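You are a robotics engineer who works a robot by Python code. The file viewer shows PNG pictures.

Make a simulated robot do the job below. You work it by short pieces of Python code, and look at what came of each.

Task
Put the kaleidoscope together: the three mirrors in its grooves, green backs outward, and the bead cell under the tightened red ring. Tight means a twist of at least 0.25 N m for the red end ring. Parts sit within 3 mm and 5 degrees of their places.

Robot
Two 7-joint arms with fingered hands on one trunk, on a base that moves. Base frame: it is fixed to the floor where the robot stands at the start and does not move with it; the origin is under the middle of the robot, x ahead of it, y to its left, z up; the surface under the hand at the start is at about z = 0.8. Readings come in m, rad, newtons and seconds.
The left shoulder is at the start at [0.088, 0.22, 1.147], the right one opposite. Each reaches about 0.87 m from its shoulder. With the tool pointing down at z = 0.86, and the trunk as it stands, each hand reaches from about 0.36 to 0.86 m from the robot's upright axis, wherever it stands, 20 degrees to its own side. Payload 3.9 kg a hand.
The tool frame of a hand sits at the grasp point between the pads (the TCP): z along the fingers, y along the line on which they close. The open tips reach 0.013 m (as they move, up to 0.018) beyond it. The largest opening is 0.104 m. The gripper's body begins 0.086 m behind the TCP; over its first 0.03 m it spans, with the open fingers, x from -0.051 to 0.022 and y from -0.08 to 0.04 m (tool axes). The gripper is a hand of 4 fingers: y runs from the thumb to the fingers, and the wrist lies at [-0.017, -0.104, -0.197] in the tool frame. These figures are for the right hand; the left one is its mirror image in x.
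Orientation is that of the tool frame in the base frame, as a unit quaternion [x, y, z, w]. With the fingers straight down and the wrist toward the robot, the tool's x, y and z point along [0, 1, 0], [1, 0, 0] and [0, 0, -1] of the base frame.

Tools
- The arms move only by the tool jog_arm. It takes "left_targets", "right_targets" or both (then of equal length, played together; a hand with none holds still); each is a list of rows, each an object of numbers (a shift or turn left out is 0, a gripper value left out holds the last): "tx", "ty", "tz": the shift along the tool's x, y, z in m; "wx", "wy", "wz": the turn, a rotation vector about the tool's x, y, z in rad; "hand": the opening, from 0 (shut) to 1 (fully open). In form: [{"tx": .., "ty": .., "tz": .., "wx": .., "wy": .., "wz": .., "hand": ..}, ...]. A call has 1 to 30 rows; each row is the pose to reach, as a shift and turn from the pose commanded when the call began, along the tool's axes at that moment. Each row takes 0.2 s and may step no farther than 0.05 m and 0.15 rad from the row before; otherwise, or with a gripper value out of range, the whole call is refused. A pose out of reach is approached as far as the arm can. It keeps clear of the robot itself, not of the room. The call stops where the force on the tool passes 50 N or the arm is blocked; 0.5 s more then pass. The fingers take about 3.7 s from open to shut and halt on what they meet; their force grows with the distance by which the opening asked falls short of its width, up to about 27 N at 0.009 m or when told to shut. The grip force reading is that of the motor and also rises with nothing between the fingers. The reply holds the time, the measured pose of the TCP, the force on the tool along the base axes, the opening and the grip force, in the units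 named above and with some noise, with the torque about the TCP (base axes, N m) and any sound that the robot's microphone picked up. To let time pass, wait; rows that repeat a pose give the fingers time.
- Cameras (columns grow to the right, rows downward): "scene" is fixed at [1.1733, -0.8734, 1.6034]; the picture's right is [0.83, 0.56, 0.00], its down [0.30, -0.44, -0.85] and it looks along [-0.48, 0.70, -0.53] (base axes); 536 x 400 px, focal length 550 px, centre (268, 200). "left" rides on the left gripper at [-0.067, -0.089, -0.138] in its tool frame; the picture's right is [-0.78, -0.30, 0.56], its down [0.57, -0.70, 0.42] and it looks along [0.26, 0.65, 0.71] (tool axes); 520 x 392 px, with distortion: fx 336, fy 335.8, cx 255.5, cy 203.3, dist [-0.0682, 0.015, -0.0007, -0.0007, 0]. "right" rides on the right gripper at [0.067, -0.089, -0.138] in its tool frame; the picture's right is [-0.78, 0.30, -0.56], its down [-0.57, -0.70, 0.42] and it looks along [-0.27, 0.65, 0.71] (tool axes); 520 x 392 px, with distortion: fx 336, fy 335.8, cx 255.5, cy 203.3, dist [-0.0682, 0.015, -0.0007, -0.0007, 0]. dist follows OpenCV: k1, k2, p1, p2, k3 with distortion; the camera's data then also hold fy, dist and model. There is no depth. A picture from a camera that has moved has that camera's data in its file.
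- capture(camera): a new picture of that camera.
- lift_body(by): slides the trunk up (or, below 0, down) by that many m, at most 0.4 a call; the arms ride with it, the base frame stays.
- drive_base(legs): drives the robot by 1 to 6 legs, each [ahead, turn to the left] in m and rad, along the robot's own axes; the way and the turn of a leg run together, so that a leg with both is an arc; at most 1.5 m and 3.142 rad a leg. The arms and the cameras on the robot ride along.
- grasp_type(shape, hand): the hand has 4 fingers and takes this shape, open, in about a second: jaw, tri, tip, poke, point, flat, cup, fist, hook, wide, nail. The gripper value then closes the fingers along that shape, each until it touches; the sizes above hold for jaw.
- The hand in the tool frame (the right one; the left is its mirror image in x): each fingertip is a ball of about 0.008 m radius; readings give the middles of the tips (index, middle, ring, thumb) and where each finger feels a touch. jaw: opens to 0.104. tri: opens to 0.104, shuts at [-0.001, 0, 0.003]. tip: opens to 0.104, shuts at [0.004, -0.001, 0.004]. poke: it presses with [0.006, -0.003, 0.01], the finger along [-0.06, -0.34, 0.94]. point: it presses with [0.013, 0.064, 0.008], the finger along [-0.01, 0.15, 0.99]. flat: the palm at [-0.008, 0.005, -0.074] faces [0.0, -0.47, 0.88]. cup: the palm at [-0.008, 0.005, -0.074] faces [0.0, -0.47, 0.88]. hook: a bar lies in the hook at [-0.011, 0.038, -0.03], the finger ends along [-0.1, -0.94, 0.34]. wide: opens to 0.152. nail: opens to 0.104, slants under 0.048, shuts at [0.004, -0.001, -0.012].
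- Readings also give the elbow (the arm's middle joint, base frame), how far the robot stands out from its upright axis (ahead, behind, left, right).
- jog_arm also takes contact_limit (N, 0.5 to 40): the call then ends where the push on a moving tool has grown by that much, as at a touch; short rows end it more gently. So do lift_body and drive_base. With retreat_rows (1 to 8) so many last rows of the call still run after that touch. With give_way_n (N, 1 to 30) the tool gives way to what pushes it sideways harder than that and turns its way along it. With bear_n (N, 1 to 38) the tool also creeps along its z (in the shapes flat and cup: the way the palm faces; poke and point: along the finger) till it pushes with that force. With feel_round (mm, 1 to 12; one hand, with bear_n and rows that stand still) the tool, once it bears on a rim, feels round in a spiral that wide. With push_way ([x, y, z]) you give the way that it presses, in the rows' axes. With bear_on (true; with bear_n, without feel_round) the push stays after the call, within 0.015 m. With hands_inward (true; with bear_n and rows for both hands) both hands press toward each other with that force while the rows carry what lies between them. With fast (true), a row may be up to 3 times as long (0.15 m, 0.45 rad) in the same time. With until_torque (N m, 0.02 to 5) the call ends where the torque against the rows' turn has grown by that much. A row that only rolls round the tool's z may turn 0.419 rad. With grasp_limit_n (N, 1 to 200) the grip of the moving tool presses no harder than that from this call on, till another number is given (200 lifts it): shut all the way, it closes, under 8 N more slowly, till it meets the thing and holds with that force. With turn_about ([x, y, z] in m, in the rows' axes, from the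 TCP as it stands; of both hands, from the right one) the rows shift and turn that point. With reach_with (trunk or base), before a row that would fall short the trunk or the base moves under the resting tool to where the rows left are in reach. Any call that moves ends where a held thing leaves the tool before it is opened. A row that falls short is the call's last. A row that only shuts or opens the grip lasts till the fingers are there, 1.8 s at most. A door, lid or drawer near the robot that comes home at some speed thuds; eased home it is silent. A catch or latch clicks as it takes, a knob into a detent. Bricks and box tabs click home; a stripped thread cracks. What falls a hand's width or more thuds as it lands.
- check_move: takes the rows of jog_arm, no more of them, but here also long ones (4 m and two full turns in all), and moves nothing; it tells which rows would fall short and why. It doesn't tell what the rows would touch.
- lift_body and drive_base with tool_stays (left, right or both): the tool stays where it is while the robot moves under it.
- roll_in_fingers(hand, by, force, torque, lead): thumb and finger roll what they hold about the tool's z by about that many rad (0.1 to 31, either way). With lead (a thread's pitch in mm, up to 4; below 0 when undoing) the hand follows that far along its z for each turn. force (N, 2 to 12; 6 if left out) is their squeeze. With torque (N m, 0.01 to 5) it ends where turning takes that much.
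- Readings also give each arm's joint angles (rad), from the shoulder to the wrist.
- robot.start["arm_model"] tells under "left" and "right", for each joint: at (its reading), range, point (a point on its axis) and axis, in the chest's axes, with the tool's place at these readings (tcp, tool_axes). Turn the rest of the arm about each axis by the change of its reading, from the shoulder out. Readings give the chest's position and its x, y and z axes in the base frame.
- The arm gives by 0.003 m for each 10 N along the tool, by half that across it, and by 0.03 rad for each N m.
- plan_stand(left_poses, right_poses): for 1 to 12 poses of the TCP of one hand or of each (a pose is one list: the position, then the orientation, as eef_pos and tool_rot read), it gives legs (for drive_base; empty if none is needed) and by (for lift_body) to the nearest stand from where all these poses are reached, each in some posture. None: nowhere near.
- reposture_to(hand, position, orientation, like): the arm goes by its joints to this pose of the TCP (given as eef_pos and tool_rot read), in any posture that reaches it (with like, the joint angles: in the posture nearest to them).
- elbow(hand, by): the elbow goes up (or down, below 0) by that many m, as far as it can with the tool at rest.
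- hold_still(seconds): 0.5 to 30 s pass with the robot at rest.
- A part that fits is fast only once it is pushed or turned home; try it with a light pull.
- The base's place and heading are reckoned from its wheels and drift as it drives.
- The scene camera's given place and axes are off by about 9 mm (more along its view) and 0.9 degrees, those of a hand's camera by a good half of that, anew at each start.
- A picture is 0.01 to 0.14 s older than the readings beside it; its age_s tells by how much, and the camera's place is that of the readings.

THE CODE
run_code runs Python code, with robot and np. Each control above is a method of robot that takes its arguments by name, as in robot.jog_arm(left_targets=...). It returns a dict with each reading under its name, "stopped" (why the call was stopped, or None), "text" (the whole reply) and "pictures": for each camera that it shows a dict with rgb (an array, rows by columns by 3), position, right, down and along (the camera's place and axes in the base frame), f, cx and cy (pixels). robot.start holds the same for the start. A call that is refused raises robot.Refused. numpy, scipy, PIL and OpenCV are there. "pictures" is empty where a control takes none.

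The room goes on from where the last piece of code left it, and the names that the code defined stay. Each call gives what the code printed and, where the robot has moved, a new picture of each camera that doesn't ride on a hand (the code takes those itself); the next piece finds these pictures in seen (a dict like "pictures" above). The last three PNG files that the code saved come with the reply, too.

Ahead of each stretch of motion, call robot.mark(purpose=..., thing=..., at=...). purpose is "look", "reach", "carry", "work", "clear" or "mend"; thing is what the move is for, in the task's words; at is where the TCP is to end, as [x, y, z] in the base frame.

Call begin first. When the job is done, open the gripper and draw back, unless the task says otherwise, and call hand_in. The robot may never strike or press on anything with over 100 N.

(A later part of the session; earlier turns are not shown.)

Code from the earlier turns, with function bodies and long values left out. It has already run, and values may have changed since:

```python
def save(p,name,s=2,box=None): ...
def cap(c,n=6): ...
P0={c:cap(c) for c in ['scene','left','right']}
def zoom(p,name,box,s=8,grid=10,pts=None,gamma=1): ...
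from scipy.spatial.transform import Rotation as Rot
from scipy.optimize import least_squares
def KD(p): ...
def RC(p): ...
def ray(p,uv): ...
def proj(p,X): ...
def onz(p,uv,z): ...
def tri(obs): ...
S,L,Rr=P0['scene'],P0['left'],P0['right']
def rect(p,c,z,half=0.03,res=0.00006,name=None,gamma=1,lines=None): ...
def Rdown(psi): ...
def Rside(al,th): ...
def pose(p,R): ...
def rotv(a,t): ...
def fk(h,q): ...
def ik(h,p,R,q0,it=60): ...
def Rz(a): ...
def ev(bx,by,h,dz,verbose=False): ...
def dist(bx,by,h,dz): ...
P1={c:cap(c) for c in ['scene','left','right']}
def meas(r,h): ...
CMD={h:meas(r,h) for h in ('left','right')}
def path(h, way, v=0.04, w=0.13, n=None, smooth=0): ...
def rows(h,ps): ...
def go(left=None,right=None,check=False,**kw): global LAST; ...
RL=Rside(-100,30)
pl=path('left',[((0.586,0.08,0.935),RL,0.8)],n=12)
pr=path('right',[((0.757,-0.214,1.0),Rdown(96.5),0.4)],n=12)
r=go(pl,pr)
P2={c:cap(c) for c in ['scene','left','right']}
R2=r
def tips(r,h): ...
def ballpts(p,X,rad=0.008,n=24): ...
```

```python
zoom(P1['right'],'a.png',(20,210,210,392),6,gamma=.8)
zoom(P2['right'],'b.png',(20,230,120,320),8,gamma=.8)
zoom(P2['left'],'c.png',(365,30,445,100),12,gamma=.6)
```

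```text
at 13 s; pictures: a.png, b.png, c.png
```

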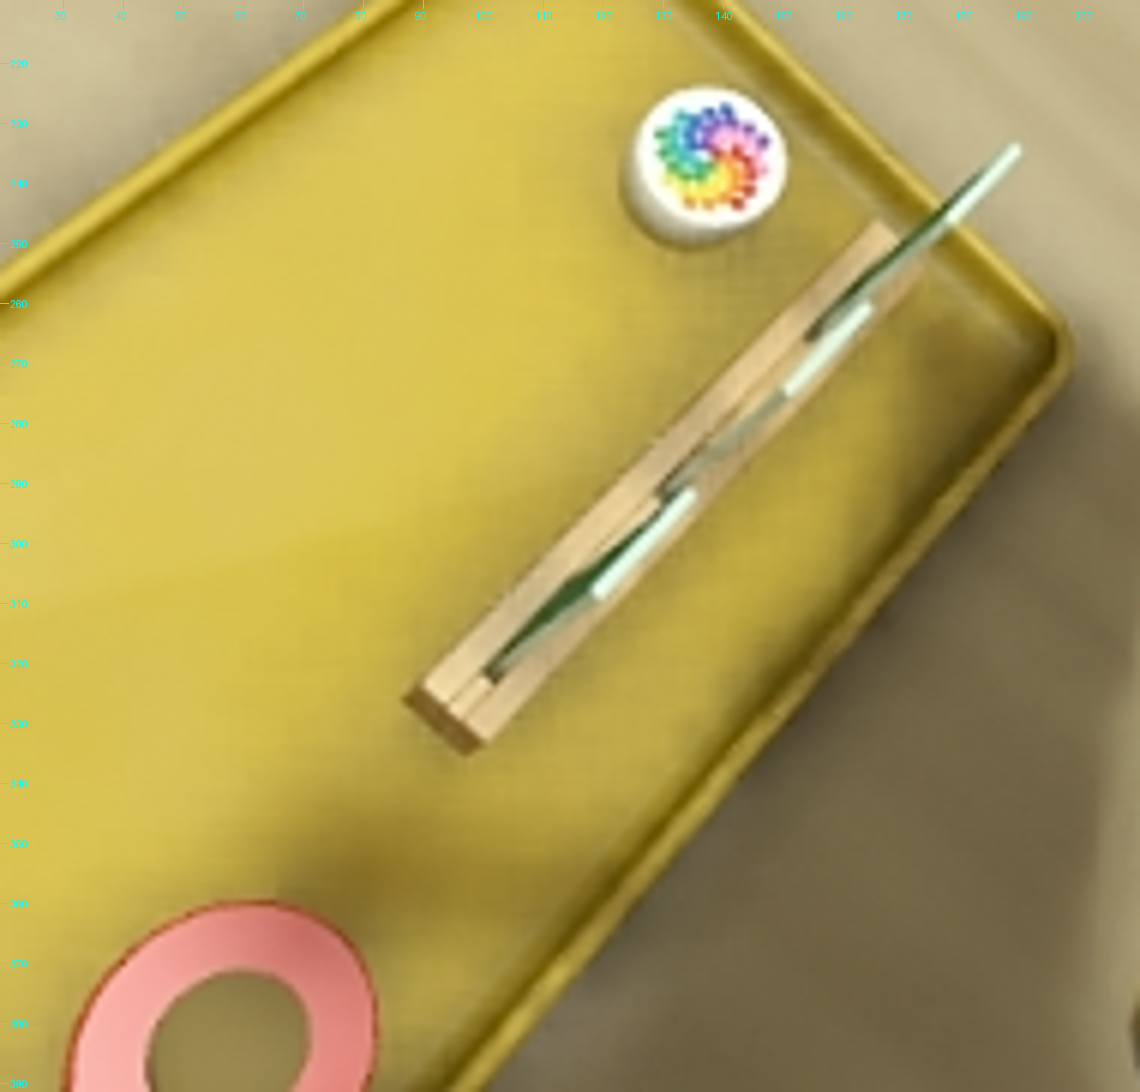

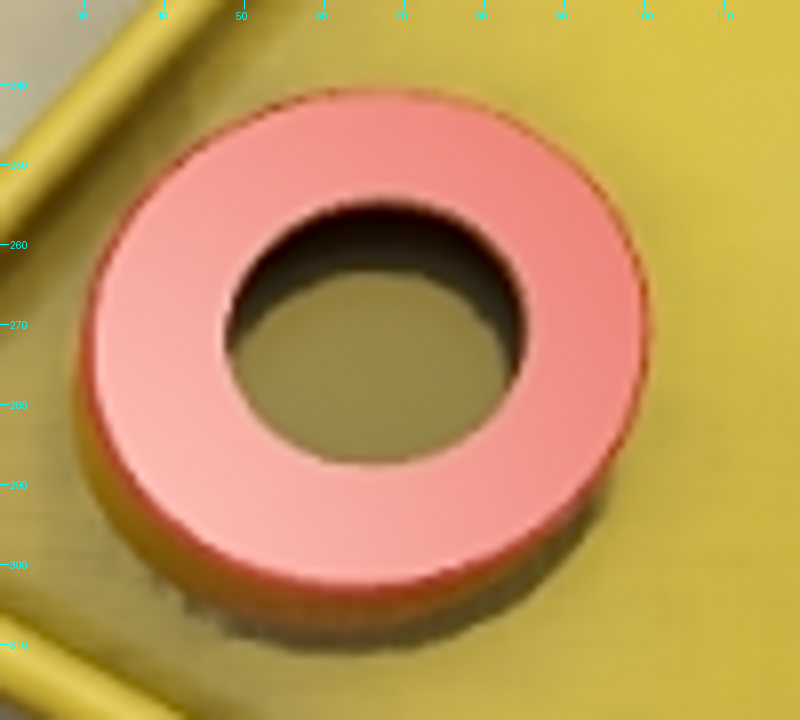

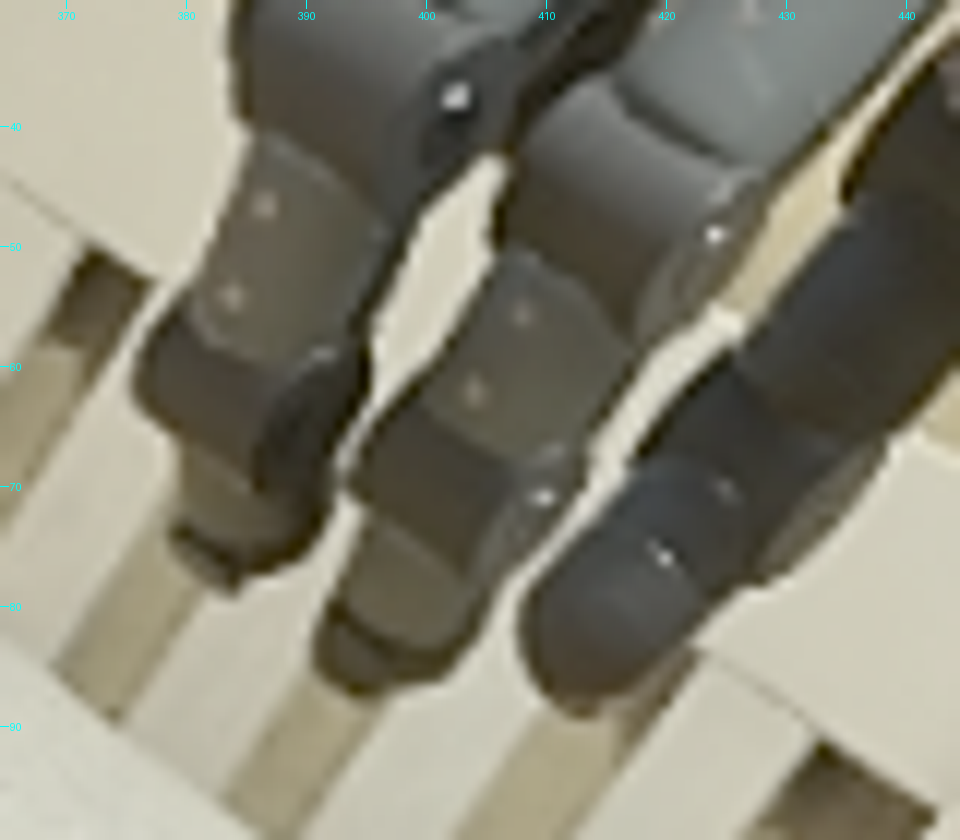

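```python
zoom(P2['left'],'a.png',(180,140,270,225),10,gamma=.6)
zoom(P0['left'],'b.png',(170,130,260,215),10,gamma=.6)
zoom(P0['right'],'c.png',(255,150,345,240),10,gamma=.6)
```

```text
at 13 s; pictures: a.png, b.png, c.png
```

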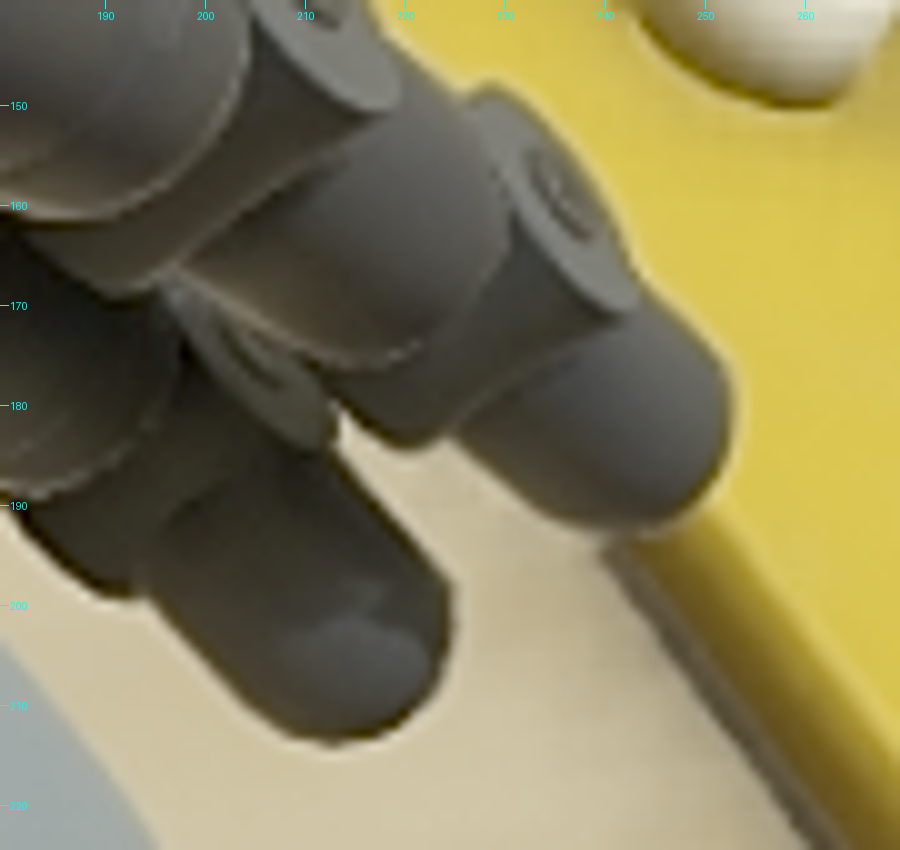

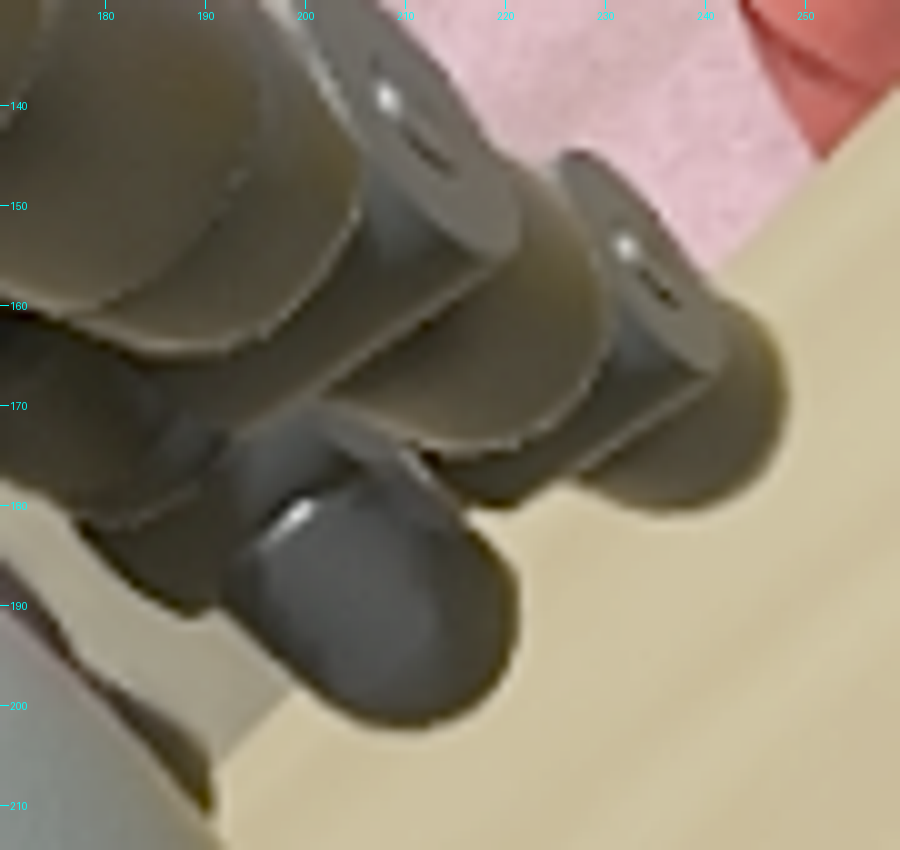

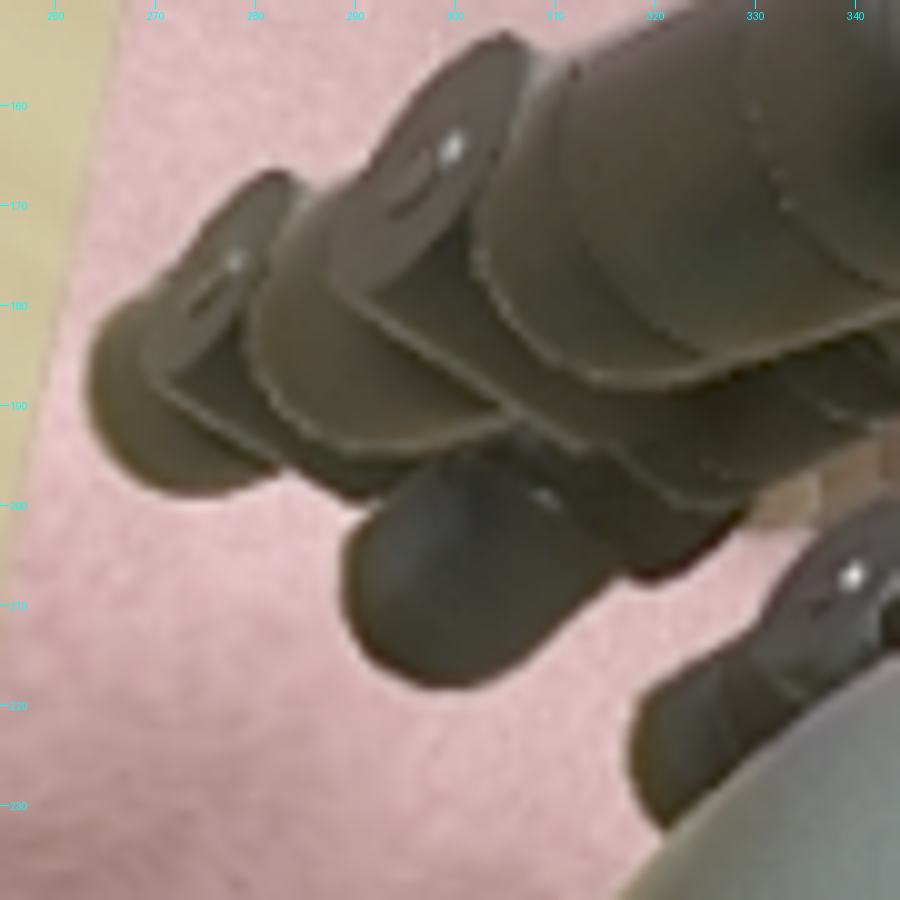

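```python
def zp(b,s): return lambda X,Y:(b[0]+X/s-.5,b[1]+Y/s-.5)
V={'S':('scene',S,0),'L0':('left',L,1),'R0':('right',Rr,1),'L1':('left',P1['left'],0),'R1':('right',P1['right'],0),'L2':('left',P2['left'],0),'R2':('right',P2['right'],0)}
OB=[]
def add(v,z,d,sig=0.5):
    for k,u in d.items(): OB.append((v,k,np.array(z(*u)),sig))
add('L2',zp((235,70),8),dict(m3b=(582,74),m3a=(663,143),m2b=(760,230),m2a=(861,313),m1b=(968,404),m1a=(1073,496),rnp=(793,962),rnm=(855,950),rfp=(305,437),rnpb=(728,1054),cell=(196,501)))
add('L2',zp((245,200),7),dict(ring=(920,182.5),sA_o=(628,305),sA_i=(650,328),sB_i=(673,342),sB_o=(700,349),tA=(628,346),tB=(686,382),d1=(335,479),d2=(385,477),d3=(576,698),d4=(555,736),d6=(299,828)))
add('L0',zp((425,215),9),dict(sA_o=(413,192),sA_i=(440,219),sB_i=(470,222),sB_o=(511,212),tA=(405,250),tB=(482,272)))
add('L0',zp((425,215),9),dict(d4=(377,680)),1.)
add('R2',zp((130,270),6),dict(m1a=(431,68),m1b=(600,181),m3b=(1214,561),rnp=(140,128),rnm=(77,234),rnmb=(35,262),rfm=(868,690)))
add('R2',zp((20,230),8),dict(ring=(376,332)))
add('R2',zp((110,0),7),dict(e1=(310,383),e2=(336,400),e3=(384,477),e4=(422,529),e5=(414,556),e6=(553,314),e7=(252,542),e8=(350,657),e9=(198,521)))
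add('S',zp((240,178),12),dict(e1=(246,450),e2=(270,455),e3=(328,497),e4=(377,533),e5=(390,558),e6=(390,318),e7=(258,604),e8=(378,675),e9=(221,606)))
add('R1',zp((20,210),6),dict(m1a=(595,597),m1b=(693,490),m2a=(786,392),m2b=(869,303),m3a=(950,221),m3b=(1020,146),cell=(711,159),rnp=(422,683),rnm=(488,742),rfp=(878,221),rnpb=(403,700),rnmb=(467,757)))
add('R0',zp((105,115),6),dict(m1a=(413,427),m1b=(451,347),m2a=(490,275),m2b=(523,204),m3a=(558,143),m3b=(589,79),cell=(299,181),ring=(198,865),rnp=(237,596),rnm=(301,626),rnpb=(212,627),rnmb=(274,660),rfp=(446,211)))
add('L0',zp((365,0),7),dict(cell=(474,432),rfp=(562,260)))
add('S',zp((262,270),9),dict(m1a=(137,82),m1b=(257,124),m2a=(377,165),m2b=(501,208),m3a=(627,254),m3b=(756,297),cell=(786,470),rnm=(70,417),rnmb=(73,497),rfm=(757,683),rnp=(112,362)))
add('S',zp((200,255),11),dict(ring=(403,568)))
# fingertips: (view, reading, hand, idx, uv)
FT=[('L2',R2,'left',0,zp((180,140),10)(620,415)),('L2',R2,'left',1,zp((180,140),10)(340,630)),('L0',robot.start,'left',0,zp((170,130),10)(675,402)),('L0',robot.start,'left',1,zp((170,130),10)(408,618)),
('R0',robot.start,'right',0,zp((255,150),10)(195,390)),('R0',robot.start,'right',1,zp((255,150),10)(448,582)),('R2',R2,'right',0,zp((215,190),7)(342,250)),('R2',R2,'right',1,zp((215,190),7)(517,378)),
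('L2',R2,'right',3,zp((365,30),12)(598,635)),('R2',R2,'left',0,zp((110,0),7)(955,268)),('R2',R2,'left',1,zp((110,0),7)(928,355))]
def cam(v,x=None,p=None):
    x=x or CAL
    if p is None: c,p,pre=V[v]
    else: c,pre=v,0
    M=RC(p); pos=p['position']+M.T@x[c][:3]; M=Rot.from_rotvec(x[c][3:]).as_matrix()@M
    if 'n'+v in x: pos=pos+x['n'+v][:3]; M=M@Rot.from_rotvec(x['n'+v][3:]).as_matrix().T
    if pre:
        Q=Rz(x['drift'][2]); pos=Q@pos+[*x['drift'][:2],0]; M=M@Q.T
    q=dict(p); q['position']=pos; q['right'],q['down'],q['along']=M; return q
def solve(x0,f,**kw):
    ks=list(x0); sz=[np.size(x0[k]) for k in ks]; ix=np.r_[0,np.cumsum(sz)]
    un=lambda v:{k:v[ix[i]:ix[i+1]] for i,k in enumerate(ks)}
    s=least_squares(lambda v:f(un(v)),np.concatenate([np.ravel(x0[k]) for k in ks]).astype(float),x_scale='jac',**kw)
    C=np.linalg.pinv(s.jac.T@s.jac,rcond=1e-14); return un(s.x),un(np.sqrt(np.diag(C))),s
x0={c:np.zeros(6) for c in('scene','left','right')}; x0['drift']=np.zeros(3); x0['ftz']=np.zeros(1)
for v in V:
    if v!='S': x0['n'+v]=np.zeros(6)
names=[k for k in dict.fromkeys(o[1] for o in OB) if sum(o[1]==k for o in OB)>1]
for k in names: x0[k]=tri([(V[o[0]][1],o[2]) for o in OB if o[1]==k])[0]
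def prior(x):
    e=[x['scene']/([.008,.008,.012]+[.012]*3),x['left']/([.004]*3+[.007]*3),x['right']/([.004]*3+[.007]*3),x['drift']/[.01,.01,.02],x['ftz']/.002]
    e+=[x['n'+v]/([.0004]*3+[.0008]*3) for v in V if 'n'+v in x]
    return e
def fpts(x,C):
    e=[]
    for v in V:
        ob=[o for o in OB if o[0]==v and o[1] in x]
        if ob: e.append(((proj(C[v],np.array([x[o[1]] for o in ob]))-[o[2] for o in ob])/np.array([o[3] for o in ob])[:,None]).ravel())
    for v,r_,h,i,uv in FT:
        X=tips(r_,h)[i]+meas(r_,h)[1][:,2]*x['ftz'][0]
        if V[v][2]: X=Rz(x['drift'][2])@X+[*x['drift'][:2],0]
        e.append((proj(C[v],X)-uv)/1.5)
    zs=np.array([x[k][2] for k in('m1a','m1b','m2a','m2b','m3a','m3b')]); e.append((zs-zs.mean())/.0002)
    zs=np.array([x[k][2] for k in('rnp','rnm','rfp','rfm')]); e.append((zs-zs.mean())/.0002)
    return e
def f(x):
    C={v:cam(v,x) for v in V}
    return np.concatenate(prior(x)+fpts(x,C))
CAL,SD,s=solve(x0,f,loss='soft_l1')
print(s.cost,len(s.fun),len(s.x))
for k in CAL: print(k,CAL[k],SD[k])
for o in OB:
    if o[1] in CAL:
        e=proj(cam(o[0]),CAL[o[1]])-o[2]
        if np.linalg.norm(e)>.6: print(o[:2],e)
```

```text
21.086050613919376 272 148
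scene [ 0.0134  0.002   0.0139  0.004   0.0018 -0.0037] [0.0063 0.005  0.0058 0.0044 0.006  0.005 ]
left [ 0.0034  0.0067  0.0023  0.0012  0.0029 -0.0041] [0.0017 0.0011 0.0019 0.003  0.005  0.0027]
right [-0.0047 -0.0022 -0.0113  0.0013 -0.0007 -0.0014] [0.0012 0.0012 0.0015 0.003  0.0032 0.0029]
drift [-0.0027  0.0025  0.0028] [0.0007 0.0025 0.0029]
ftz [0.0002] [0.0012]
nL0 [-0.      0.0001 -0.0002  0.0003  0.0002  0.0002] [0.0004 0.0004 0.0004 0.0008 0.0008 0.0008]
nR0 [-0.      0.     -0.0001 -0.0002  0.0002 -0.    ] [0.0004 0.0004 0.0004 0.0008 0.0008 0.0008]
nL1 [-0. -0.  0. -0. -0. -0.] [0.0004 0.0004 0.0004 0.0008 0.0008 0.0008]
nR1 [-0.      0.     -0.0001  0.0002  0.     -0.    ] [0.0004 0.0004 0.0004 0.0008 0.0008 0.0008]
nL2 [ 0.      0.0001  0.0001 -0.0002 -0.0002  0.0001] [0.0004 0.0004 0.0004 0.0008 0.0008 0.0008]
nR2 [ 0.0001  0.      0.0003  0.0001 -0.      0.    ] [0.0004 0.0004 0.0005 0.0008 0.0008 0.0008]
m3b [ 0.8844 -0.1897  0.9231] [0.001  0.0008 0.0012]
m3a [ 0.858  -0.1927  0.9231] [0.0009 0.0008 0.0012]
m2b [ 0.8303 -0.195   0.9231] [0.0008 0.0008 0.0012]
m2a [ 0.8032 -0.1982  0.9231] [0.0007 0.0007 0.0012]
m1b [ 0.7757 -0.201   0.9231] [0.0006 0.0007 0.0012]
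m1a [ 0.7491 -0.2036  0.9231] [0.0006 0.0007 0.0012]
rnp [ 0.7369 -0.1953  0.8315] [0.0006 0.0007 0.0014]
rnm [ 0.7389 -0.2143  0.8315] [0.0006 0.0007 0.0014]
rfp [ 0.8947 -0.1793  0.8315] [0.0012 0.001  0.0014]
rnpb [ 0.7367 -0.1954  0.8085] [0.0008 0.0009 0.0017]
cell [ 0.8716 -0.1395  0.8286] [0.0011 0.001  0.0015]
ring [ 0.667  -0.2263  0.8282] [0.0007 0.0008 0.0015]
sA_o [0.5884 0.0057 0.9285] [0.0012 0.0014 0.0011]
sA_i [0.5851 0.0055 0.9289] [0.0012 0.0014 0.0012]
sB_i [0.5833 0.0037 0.9287] [0.0012 0.0014 0.0011]
sB_o [0.5823 0.0003 0.9283] [0.0012 0.0014 0.0011]
tA [0.5839 0.0096 0.9288] [0.0012 0.0014 0.0012]
tB [0.5789 0.0059 0.9288] [0.0012 0.0014 0.0011]
d4 [0.5552 0.0347 0.9189] [0.0012 0.0016 0.0015]
rnmb [ 0.7391 -0.2143  0.8082] [0.0007 0.0008 0.0018]
rfm [ 0.8967 -0.1986  0.8315] [0.0012 0.001  0.0014]
e1 [ 0.5744 -0.01    0.8906] [0.0031 0.0071 0.006 ]
e2 [ 0.5784 -0.0077  0.8898] [0.003  0.0069 0.0058]
e3 [ 0.59   -0.0054  0.8828] [0.0025 0.0064 0.0055]
e4 [0.5975 0.0006 0.8748] [0.0023 0.006  0.0053]
e5 [0.5972 0.0051 0.8655] [0.0023 0.0061 0.0054]
e6 [0.598  0.0043 0.9216] [0.0023 0.0061 0.0045]
e7 [ 0.5769 -0.0097  0.8562] [0.0029 0.0066 0.0062]
e8 [0.5968 0.0022 0.8402] [0.0023 0.006  0.0057]
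e9 [ 0.5665 -0.008   0.85  ] [0.0033 0.007  0.0067]
('L2', 'm3b') [-0.3844 -0.5681]
('R0', 'cell') [0.6032 0.0928]
('S', 'cell') [-0.5955 -0.2052]
at 13 s; pictures: none, as the robot has not moved
```

```python
from scipy.ndimage import map_coordinates, gaussian_filter1d
def edges(p,uv,nrm,w=2.,thr=8):
    t=np.arange(-w-1,w+1.01,.1); q=uv[:,None,:]+t[None,:,None]*nrm[:,None,:]
    im=p['rgb'].astype(float); tg=np.c_[-nrm[:,1],nrm[:,0]]
    pr=0
    for o in (-.7,0,.7):
        qq=q+o*tg[:,None,:]
        pr=pr+np.stack([map_coordinates(im[...,c],[qq[...,1],qq[...,0]],order=3,mode='nearest') for c in range(3)],-1)/3
    g=gaussian_filter1d(pr,4,axis=1,order=1)*10
    lum=g@[.3,.59,.11]; g=np.sqrt(lum**2+.15*((g-lum[...,None])**2).sum(-1))
    g[:,np.abs(t)>w+.01]=0; i=g.argmax(1); ok=(g.max(1)>thr)&(np.abs(t[i])<w-.05)
    H,W=im.shape[:2]; ok&=(uv[:,0]>2)&(uv[:,0]<W-3)&(uv[:,1]>2)&(uv[:,1]<H-3)
    return uv+t[i][:,None]*nrm,ok
def seg(a,b,n=10,lo=.1,hi=.9): t=np.linspace(lo,hi,n)[:,None]; return np.array(a)*(1-t)+np.array(b)*t
def arc(r,z,a0,a1,n=20): a=np.radians(np.linspace(a0,a1,n)); return np.c_[r*np.cos(a),r*np.sin(a),np.full(n,z)]
def TR(t): return Rot.from_rotvec([t[3],t[4],0]).as_matrix()@Rz(t[5])
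def W(t,X): return X@TR(t).T+t[:3]
def Wi(t,X): return (X-t[:3])@TR(t)
def az(t,c): d=Wi(t,c['position']); return np.degrees(np.arctan2(d[1],d[0]))
def sil(t,c,r,z0,z1,side,n=15):
    d=Wi(t,c['position']); a=np.arctan2(d[1],d[0])+side*np.arccos(r/np.hypot(d[0],d[1]))
    return W(t,np.c_[np.full(n,r*np.cos(a)),np.full(n,r*np.sin(a)),np.linspace(z0,z1,n)])
# tube frame: origin in slot plane; g=[ao,w,l,hl(lip half gap),Ri,Rb,hrim,Rn]
def slotsegs(g,k):
    ao,w,l,hl=g[:4];ai=ao-w;Q=Rz(k*2*np.pi/3);Q2=Rz((k+1)*2*np.pi/3)
    ss=[seg([ao,-l/2,0],[ao,l/2,0],16,.05,.95)]
    for s_ in(-1,1): ss+=[seg([ao,s_*l/2,0],[ai,s_*l/2,0],2,.4,.6),seg([ai,s_*l/2,0],[ai,s_*hl,0],3,.3,.7)]
    return [s_@Q.T for s_ in ss]+[seg(Q@[ai,hl,0],Q2@[ai,-hl,0],3,.3,.7)]
def visible_in(t,g,c,X,m=0.0008):
    X=Wi(t,X);C=Wi(t,c['position']); q=X+(C-X)*((g[6]-X[:,2])/(C[2]-X[:,2]))[:,None]; return np.hypot(q[:,0],q[:,1])<g[4]-m
def collect(curves,x,C,w=2.):
    E=[]
    for cu in curves:
        v,fn=cu[:2]; X=fn(x,C[v]); uv=proj(C[v],X); tg=np.gradient(uv,axis=0); tg/=np.linalg.norm(tg,axis=1)[:,None]; n=np.c_[-tg[:,1],tg[:,0]]
        e,ok=edges(C[v],uv,n,w)
        if len(cu)>2: ok&=cu[2](x,C[v],X)
        if ok.any(): E.append((v,fn,e[ok],n[ok],ok))
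    return E
def proj(p,X):
    Xc=(np.atleast_2d(X)-p['position'])@RC(p).T; a=Xc[:,0]/Xc[:,2]; b=Xc[:,1]/Xc[:,2]
    k1,k2,p1,p2,k3=p.get('dist',np.zeros(5)); r2=a*a+b*b; k=1+k1*r2+k2*r2*r2
    uv=np.c_[p['cx']+p['f']*(a*k+2*p1*a*b+p2*(r2+2*a*a)),p['cy']+p.get('fy',p['f'])*(b*k+p1*(r2+2*b*b)+2*p2*a*b)]
    return uv if np.ndim(X)>1 else uv[0]
def fedge(E,x,C,sig=.5): return [((proj(C[v],fn(x,C[v])[ok])-e)*n).sum(1)/sig for v,fn,e,n,ok in E]
def slotcurves(v,T='tube'):
    return [(v,lambda x,c,k=k,i=i:W(x[T],slotsegs(x['g'],k)[i]),lambda x,c,X:visible_in(x[T],x['g'],c,X)) for k in range(3) for i in range(6)]
x=dict(CAL)
x['tube']=np.array([0.5745,0.0172,0.9287,0,0,np.radians(9.6)]); x['g']=np.array([.0118,.0034,.027,.0088,.0205,.024,.0145,.0235])
C={v:cam(v,x) for v in V}
def tubeoverlay(t,g,c):
    X=[W(t,s_) for k in range(3) for s_ in slotsegs(g,k)]+[W(t,arc(g[4],0,0,360,60)),W(t,arc(g[4],g[6],0,360,60)),W(t,arc(g[7],g[6],0,360,60)),sil(t,c,g[5],-.1,0,1),sil(t,c,g[5],-.1,0,-1)]
    return proj(c,np.vstack(X))
zoom(L,'a.png',(425,215,520,330),9,gamma=.7,pts=tubeoverlay(x['tube'],x['g'],C['L0']))
zoom(C['L2'],'b.png',(245,200,415,340),7,gamma=.7,pts=tubeoverlay(x['tube'],x['g'],C['L2']))
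zoom(C['R2'],'c.png',(110,0,220,125),8,gamma=.7,pts=tubeoverlay(x['tube'],x['g'],C['R2']))
```

```text
at 13 s; pictures: a.png, b.png, c.png
```

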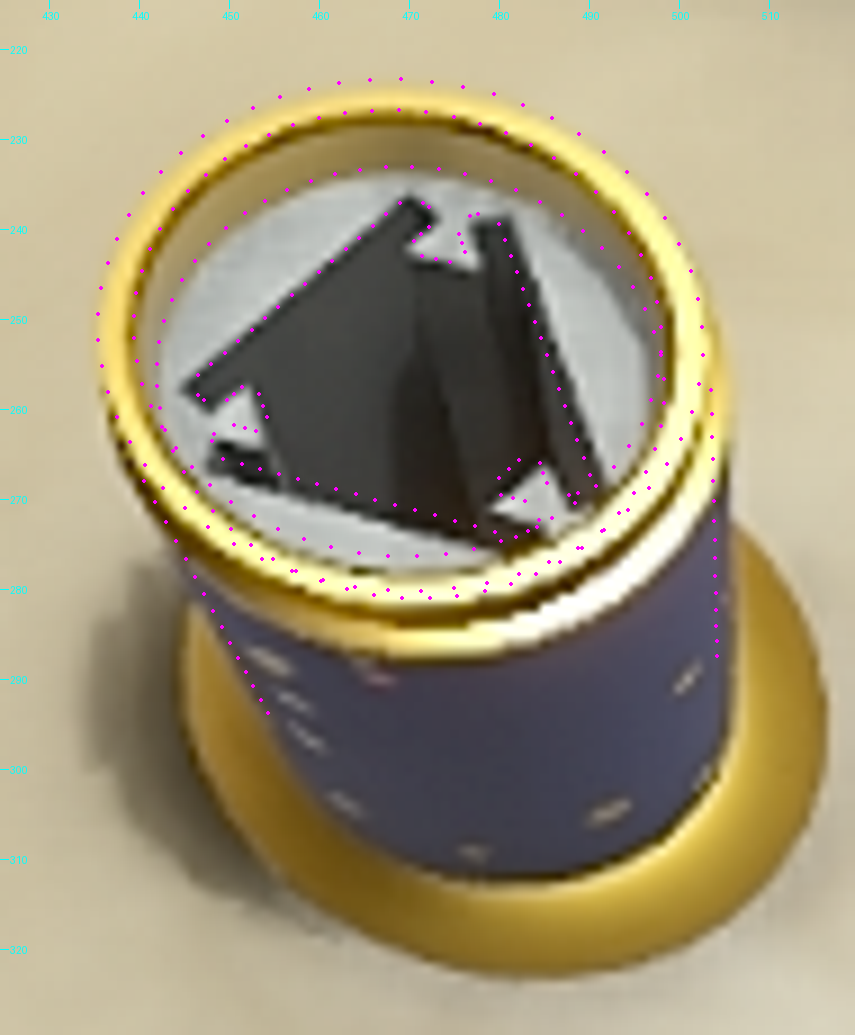

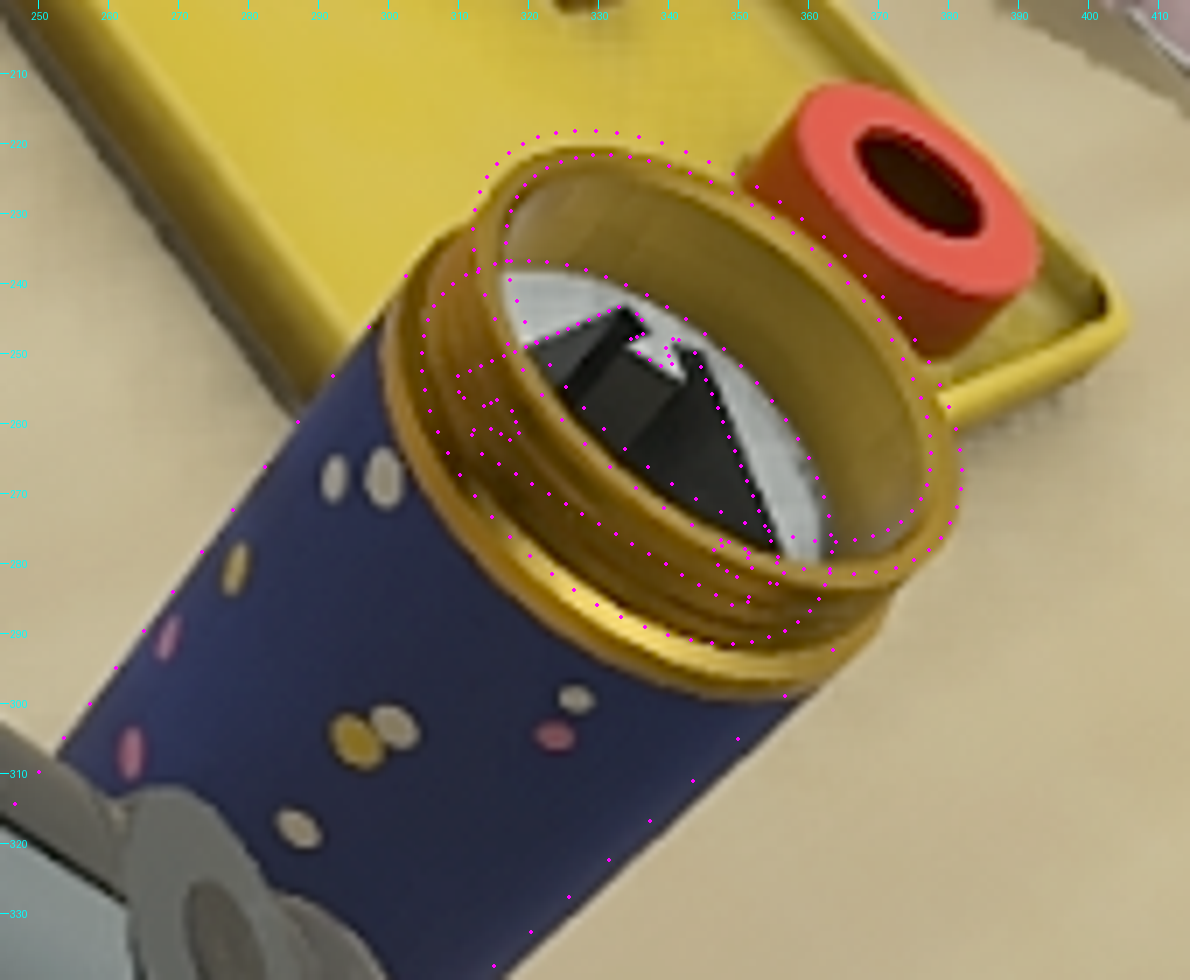

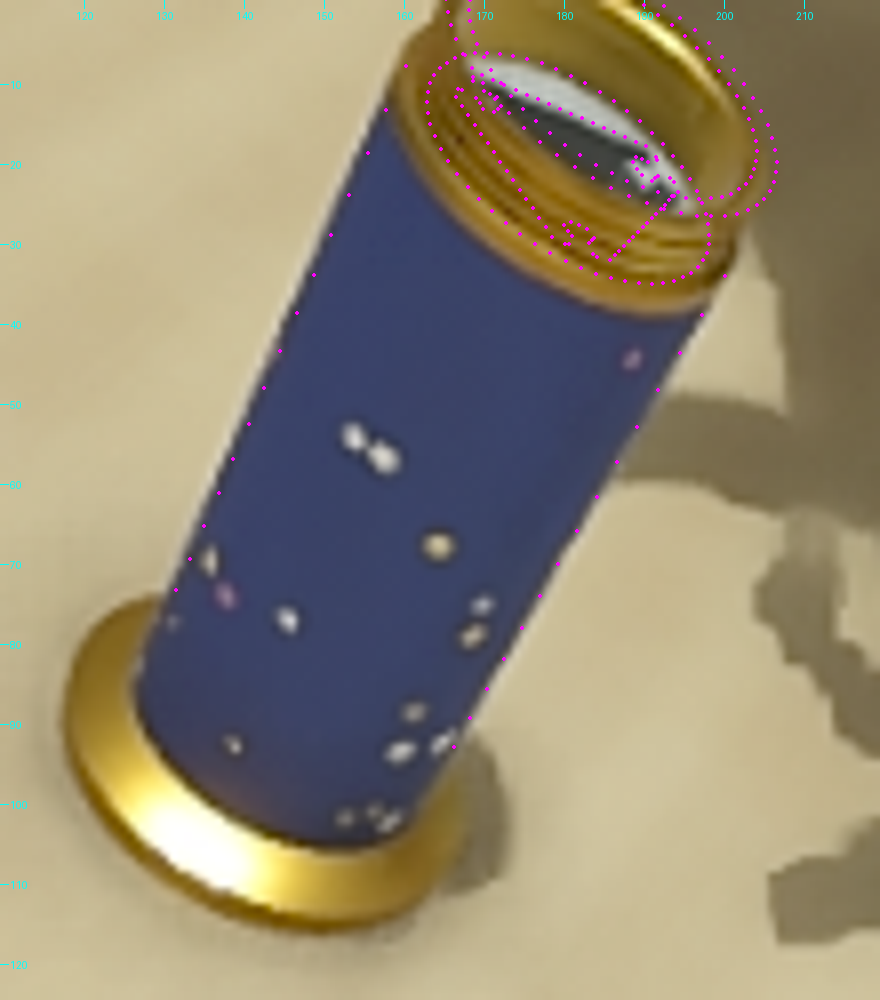

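```python
from scipy.ndimage import spline_filter
_SP={}
def edges(p,uv,nrm,w=2.,thr=8):
    t=np.arange(-w-1,w+1.01,.1); q=uv[:,None,:]+t[None,:,None]*nrm[:,None,:]
    k=id(p['rgb'])
    if k not in _SP: _SP[k]=(p['rgb'],[spline_filter(p['rgb'][...,c].astype(float),3,mode='mirror') for c in range(3)])
    im=_SP[k][1]; tg=np.c_[-nrm[:,1],nrm[:,0]]; pr=0
    for o in (-.7,0,.7):
        qq=q+o*tg[:,None,:]
        pr=pr+np.stack([map_coordinates(im[c],[qq[...,1],qq[...,0]],order=3,mode='mirror',prefilter=False) for c in range(3)],-1)/3
    g=gaussian_filter1d(pr,4,axis=1,order=1)*10
    lum=g@[.3,.59,.11]; g=np.sqrt(lum**2+.15*((g-lum[...,None])**2).sum(-1))
    g[:,np.abs(t)>w+.01]=0; i=g.argmax(1); ok=(g.max(1)>thr)&(np.abs(t[i])<w-.05)
    H,W_=im[0].shape; ok&=(uv[:,0]>2)&(uv[:,0]<W_-3)&(uv[:,1]>2)&(uv[:,1]<H-3)
    return uv+t[i][:,None]*nrm,ok
def tubecurves(v,T,z1,z2,slots=True,rim=True):
    cu=slotcurves(v,T) if slots else []
    if rim:
        cu.append((v,lambda x,c:W(x[T],arc(x['g'][4],0,az(x[T],c)+100,az(x[T],c)+260,30)),lambda x,c,X:visible_in(x[T],x['g'],c,X,.002)))
        cu.append((v,lambda x,c:W(x[T],arc(x['g'][4],x['g'][6],az(x[T],c)-45,az(x[T],c)+45,16))))
    if z1: cu.append((v,lambda x,c:sil(x[T],c,x['g'][5],*z1,1)))
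    if z2: cu.append((v,lambda x,c:sil(x[T],c,x['g'][5],*z2,-1)))
    return cu
CUR=tubecurves('L0','tube',(-.1,-.03),(-.1,-.03))+tubecurves('L2','tube',(-.06,-.008),(-.06,-.008))+tubecurves('R2','tube',(-.1,-.008),(-.1,-.008),False)+tubecurves('S','tube',(-.1,-.01),(-.1,-.01),False,False)
x['tube']=np.array([0.5738,0.0172,0.9285,0,0,np.radians(9.6)]); x['g']=np.array([.012,.0034,.027,.0088,.0205,.024,.0135,.023])
x['rr']=np.array([0.014,0.019])
for v in('S','R0','R1','R2','L2'): CUR.append((v,lambda x,c:x['ring']+arc(x['rr'][0],0,0,350,24)))
def f(x):
    C={v:cam(v,x) for v in V}
    rad=[(np.hypot(*Wi(x['tube'],x[k])[:2])-x['g'][5])/.0003 for k in x if k[0]=='e' or k=='d4']
    return np.concatenate(prior(x)+fpts(x,C)+fedge(E,x,C)+[x['tube'][3:5]/.0005,[(x['g'][7]-.023)/.001,(x['rr'][1]-.019)/.001],rad])
for w in (2.5,1.5,1.2):
    C={v:cam(v,x) for v in V}; E=collect(CUR,x,C,w); x,SD,s=solve(x,f,loss='soft_l1',max_nfev=12)
print(s.cost,len(s.fun))
for k in ['scene','left','right','drift','ftz','tube','g','rr','ring','cell','m1a','m1b','m2a','m2b','m3a','m3b','rnp','rnpb']: print(k,x[k],SD[k])
print(x['g']*1000,np.degrees(x['tube'][5]))
CAL=x;C={v:cam(v,x) for v in V}
zoom(L,'a.png',(425,215,520,330),9,gamma=.7,pts=tubeoverlay(x['tube'],x['g'],C['L0']))
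zoom(C['L2'],'b.png',(245,200,415,340),7,gamma=.7,pts=tubeoverlay(x['tube'],x['g'],C['L2']))
zoom(C['R2'],'c.png',(150,270,240,330),12,gamma=.9)
```

```text
60.83208898385129 732
scene [ 0.0118  0.0024  0.007   0.003   0.0006 -0.0017] [0.0035 0.0035 0.004  0.0029 0.0029 0.003 ]
left [ 0.0048  0.0067  0.0013  0.0019  0.0075 -0.0049] [0.0009 0.0009 0.0012 0.0019 0.0018 0.0018]
right [-0.0049 -0.0015 -0.013  -0.0014 -0.0014 -0.    ] [0.001  0.0009 0.0012 0.002  0.0022 0.0017]
drift [-0.0028  0.0008  0.0039] [0.0006 0.0016 0.0019]
ftz [0.0004] [0.001]
tube [ 0.573   0.0167  0.9284 -0.0001 -0.      0.1633] [0.0005 0.0008 0.0007 0.0005 0.0005 0.0055]
g [0.0129 0.0038 0.028  0.0093 0.0208 0.0248 0.0136 0.023 ] [0.0001 0.0001 0.0003 0.0002 0.0001 0.0001 0.0002 0.001 ]
rr [0.0147 0.019 ] [0.0001 0.001 ]
ring [ 0.6671 -0.2265  0.8276] [0.0005 0.0006 0.0009]
cell [ 0.8722 -0.1391  0.8279] [0.001  0.0008 0.0012]
m1a [ 0.7492 -0.2038  0.9228] [0.0006 0.0006 0.0009]
m1b [ 0.776  -0.2012  0.9227] [0.0006 0.0006 0.0009]
m2a [ 0.8036 -0.1982  0.9228] [0.0007 0.0007 0.0009]
m2b [ 0.8308 -0.1949  0.9227] [0.0008 0.0007 0.0009]
m3a [ 0.8586 -0.1926  0.9227] [0.0008 0.0007 0.0009]
m3b [ 0.8854 -0.1896  0.9228] [0.0008 0.0007 0.0009]
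rnp [ 0.7371 -0.1955  0.8308] [0.0006 0.0006 0.001 ]
rnpb [ 0.737  -0.1956  0.8076] [0.0007 0.0008 0.0013]
[12.9267  3.7634 27.9739  9.2586 20.824  24.778  13.6147 23.    ] 9.35906381685727
at 13 s; pictures: a.png, b.png, c.png
```

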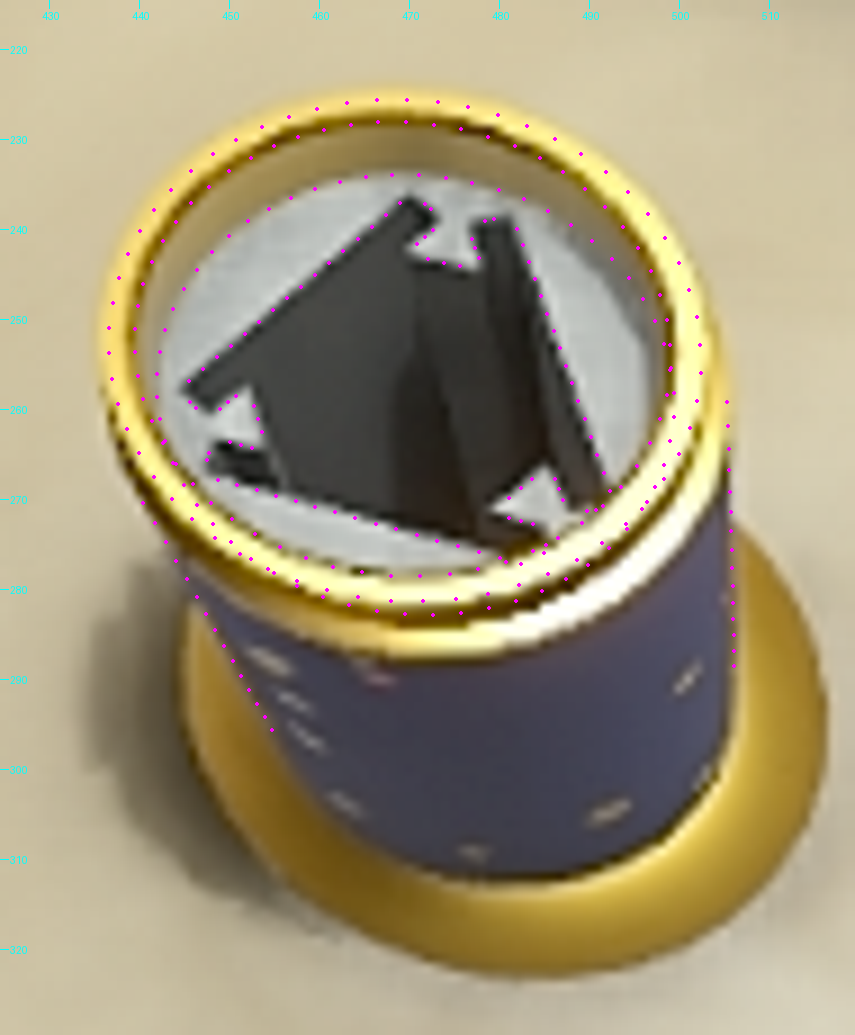

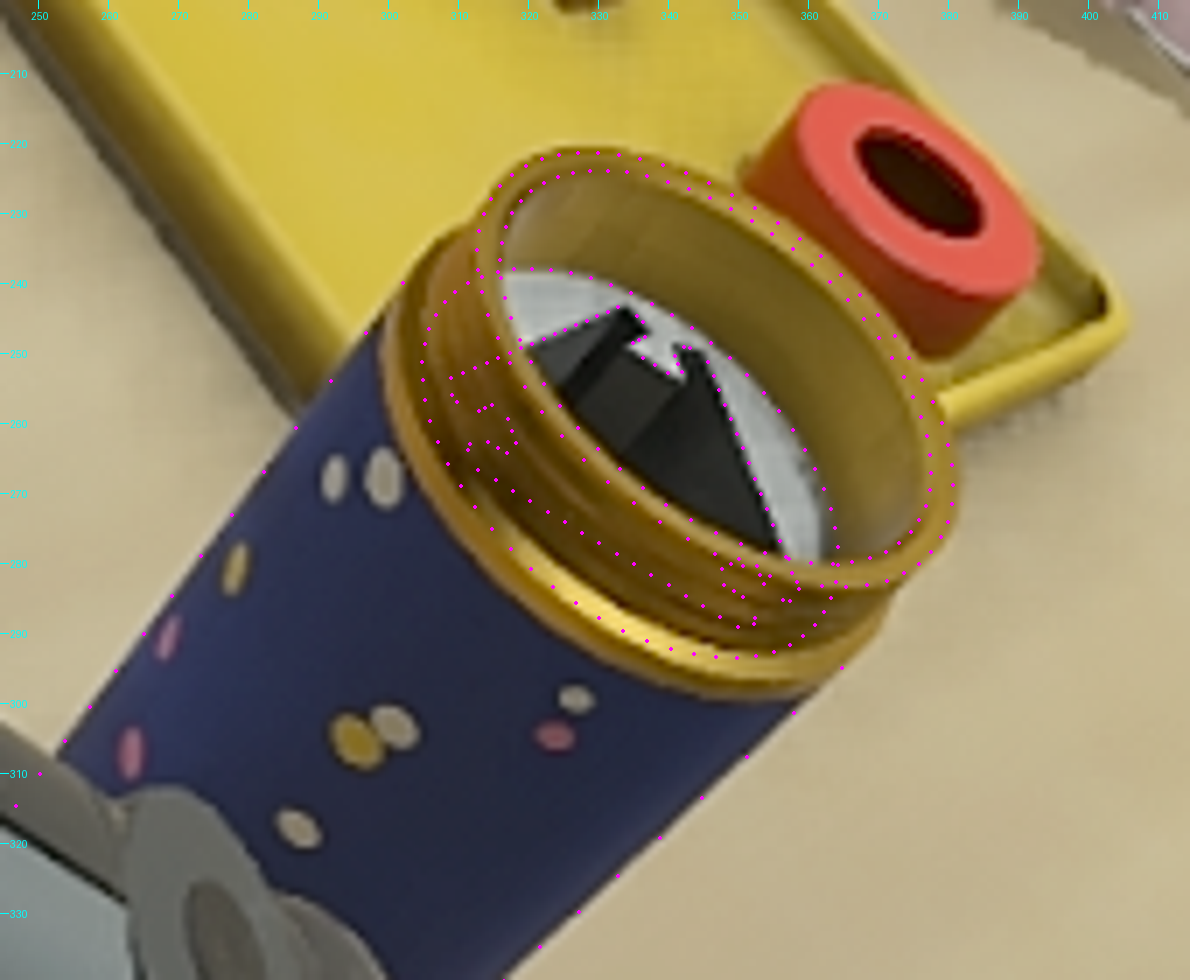

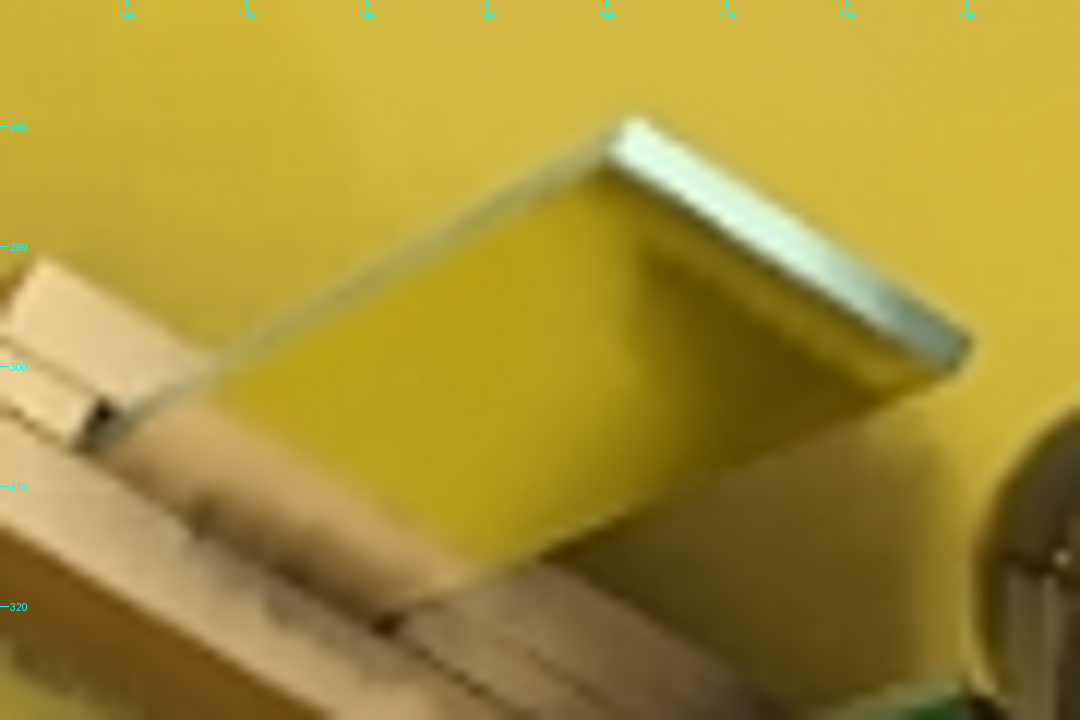

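```python
def campose_tool(h,p):
    # tool pose from the (more finely given) camera data
    t,M=MOUNT[h]; R=RC(p).T@M; return p['position']-R@t,R
MOUNT={}
for h in('left','right'):
    ts=[];Ms=[]
    for r_,p in((robot.start,P0[h]),(R2,P2[h])):
        a,R=meas(r_,h); ts.append(R.T@(p['position']-a)); Ms.append(RC(p)@R)
    print(h,ts,Ms[0]-Ms[1])
    MOUNT[h]=(np.mean(ts,0),Rot.from_matrix(Ms).mean().as_matrix())
def sync(h,r,k=.7):
    p,R=meas(r,h);p0,R0=CMD[h]; CMD[h]=(p0+k*(p-p0),Rot.from_rotvec(k*Rot.from_matrix(R@R0.T).as_rotvec()).as_matrix()@R0)
sync('left',R2);sync('right',R2)
gl=np.array([*CAL['tube'][:2],0.882])-RL@[0,-0.0003,0.0036]
def mgrasp(i):
    c=(CAL['m%da'%i]+CAL['m%db'%i])/2; R=Rdown(95.9)
    return c+[0,0,-0.009]-R@[-0.001,-0.0004,0.0036],R
g1,Rm=mgrasp(1); print(gl,g1)
pl=path('left',[((gl+CMD['left'][0])/2,RL,0.75),(gl,RL,0.62)],n=7)
pr=path('right',[(g1+[0,0,0.035],Rm,0.28),(g1,Rm,0.2)],n=7,smooth=.3)
robot.mark(purpose='reach',thing='first mirror (right hand) and tube (left hand)',at=g1.tolist())
r=go(pl,pr); R3=r
P3={c:cap(c) for c in ['left','right']}
print(r['left_fingertips'],r['right_fingertips'])
save(P3['left'],'left.png');save(P3['right'],'right.png')
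```

```text
left [array([-0.0668, -0.0898, -0.1378]), array([-0.0665, -0.0896, -0.1357])] [[-0.0017  0.0008 -0.0019]
 [-0.0016 -0.0002  0.0019]
 [-0.0014  0.0002  0.0004]]
right [array([ 0.0669, -0.0878, -0.1381]), array([ 0.0675, -0.0885, -0.1372])] [[ 0.0013  0.001  -0.0013]
 [-0.0017  0.0008 -0.0009]
 [-0.0003  0.0004 -0.0005]]
[0.5739 0.0197 0.8838] [ 0.7616 -0.2022  0.9173]
left stop: None pos [0.5742 0.0201 0.8824] err [ 0.0003  0.0004 -0.0014] rot err [ 0.0052 -0.0035 -0.0035] F [-0.2, 0.5, 0.1] T [0.0, -0.01, -0.03] open 0.0639 grip 0.0 t 14.4
right stop: None pos [ 0.7615 -0.2026  0.9158] err [-0.0001 -0.0004 -0.0015] rot err [-0.0002  0.004  -0.005 ] F [0.3, -0.1, 1.0] T [0.0, 0.02, -0.01] open 0.0196 grip 0.1 t 14.4
[[-0.0096, 0.0405, 0.005], [0.0105, 0.0404, 0.0032], [0.0295, -0.0077, -0.0539], [-0.0004, -0.0407, 0.0028]] [[0.0075, 0.0179, 0.0036], [-0.0107, 0.0186, 0.0032], [-0.0303, -0.0063, -0.0553], [0.0003, -0.0162, 0.0027]]
at 14 s; pictures: scene, left.png, right.png
```

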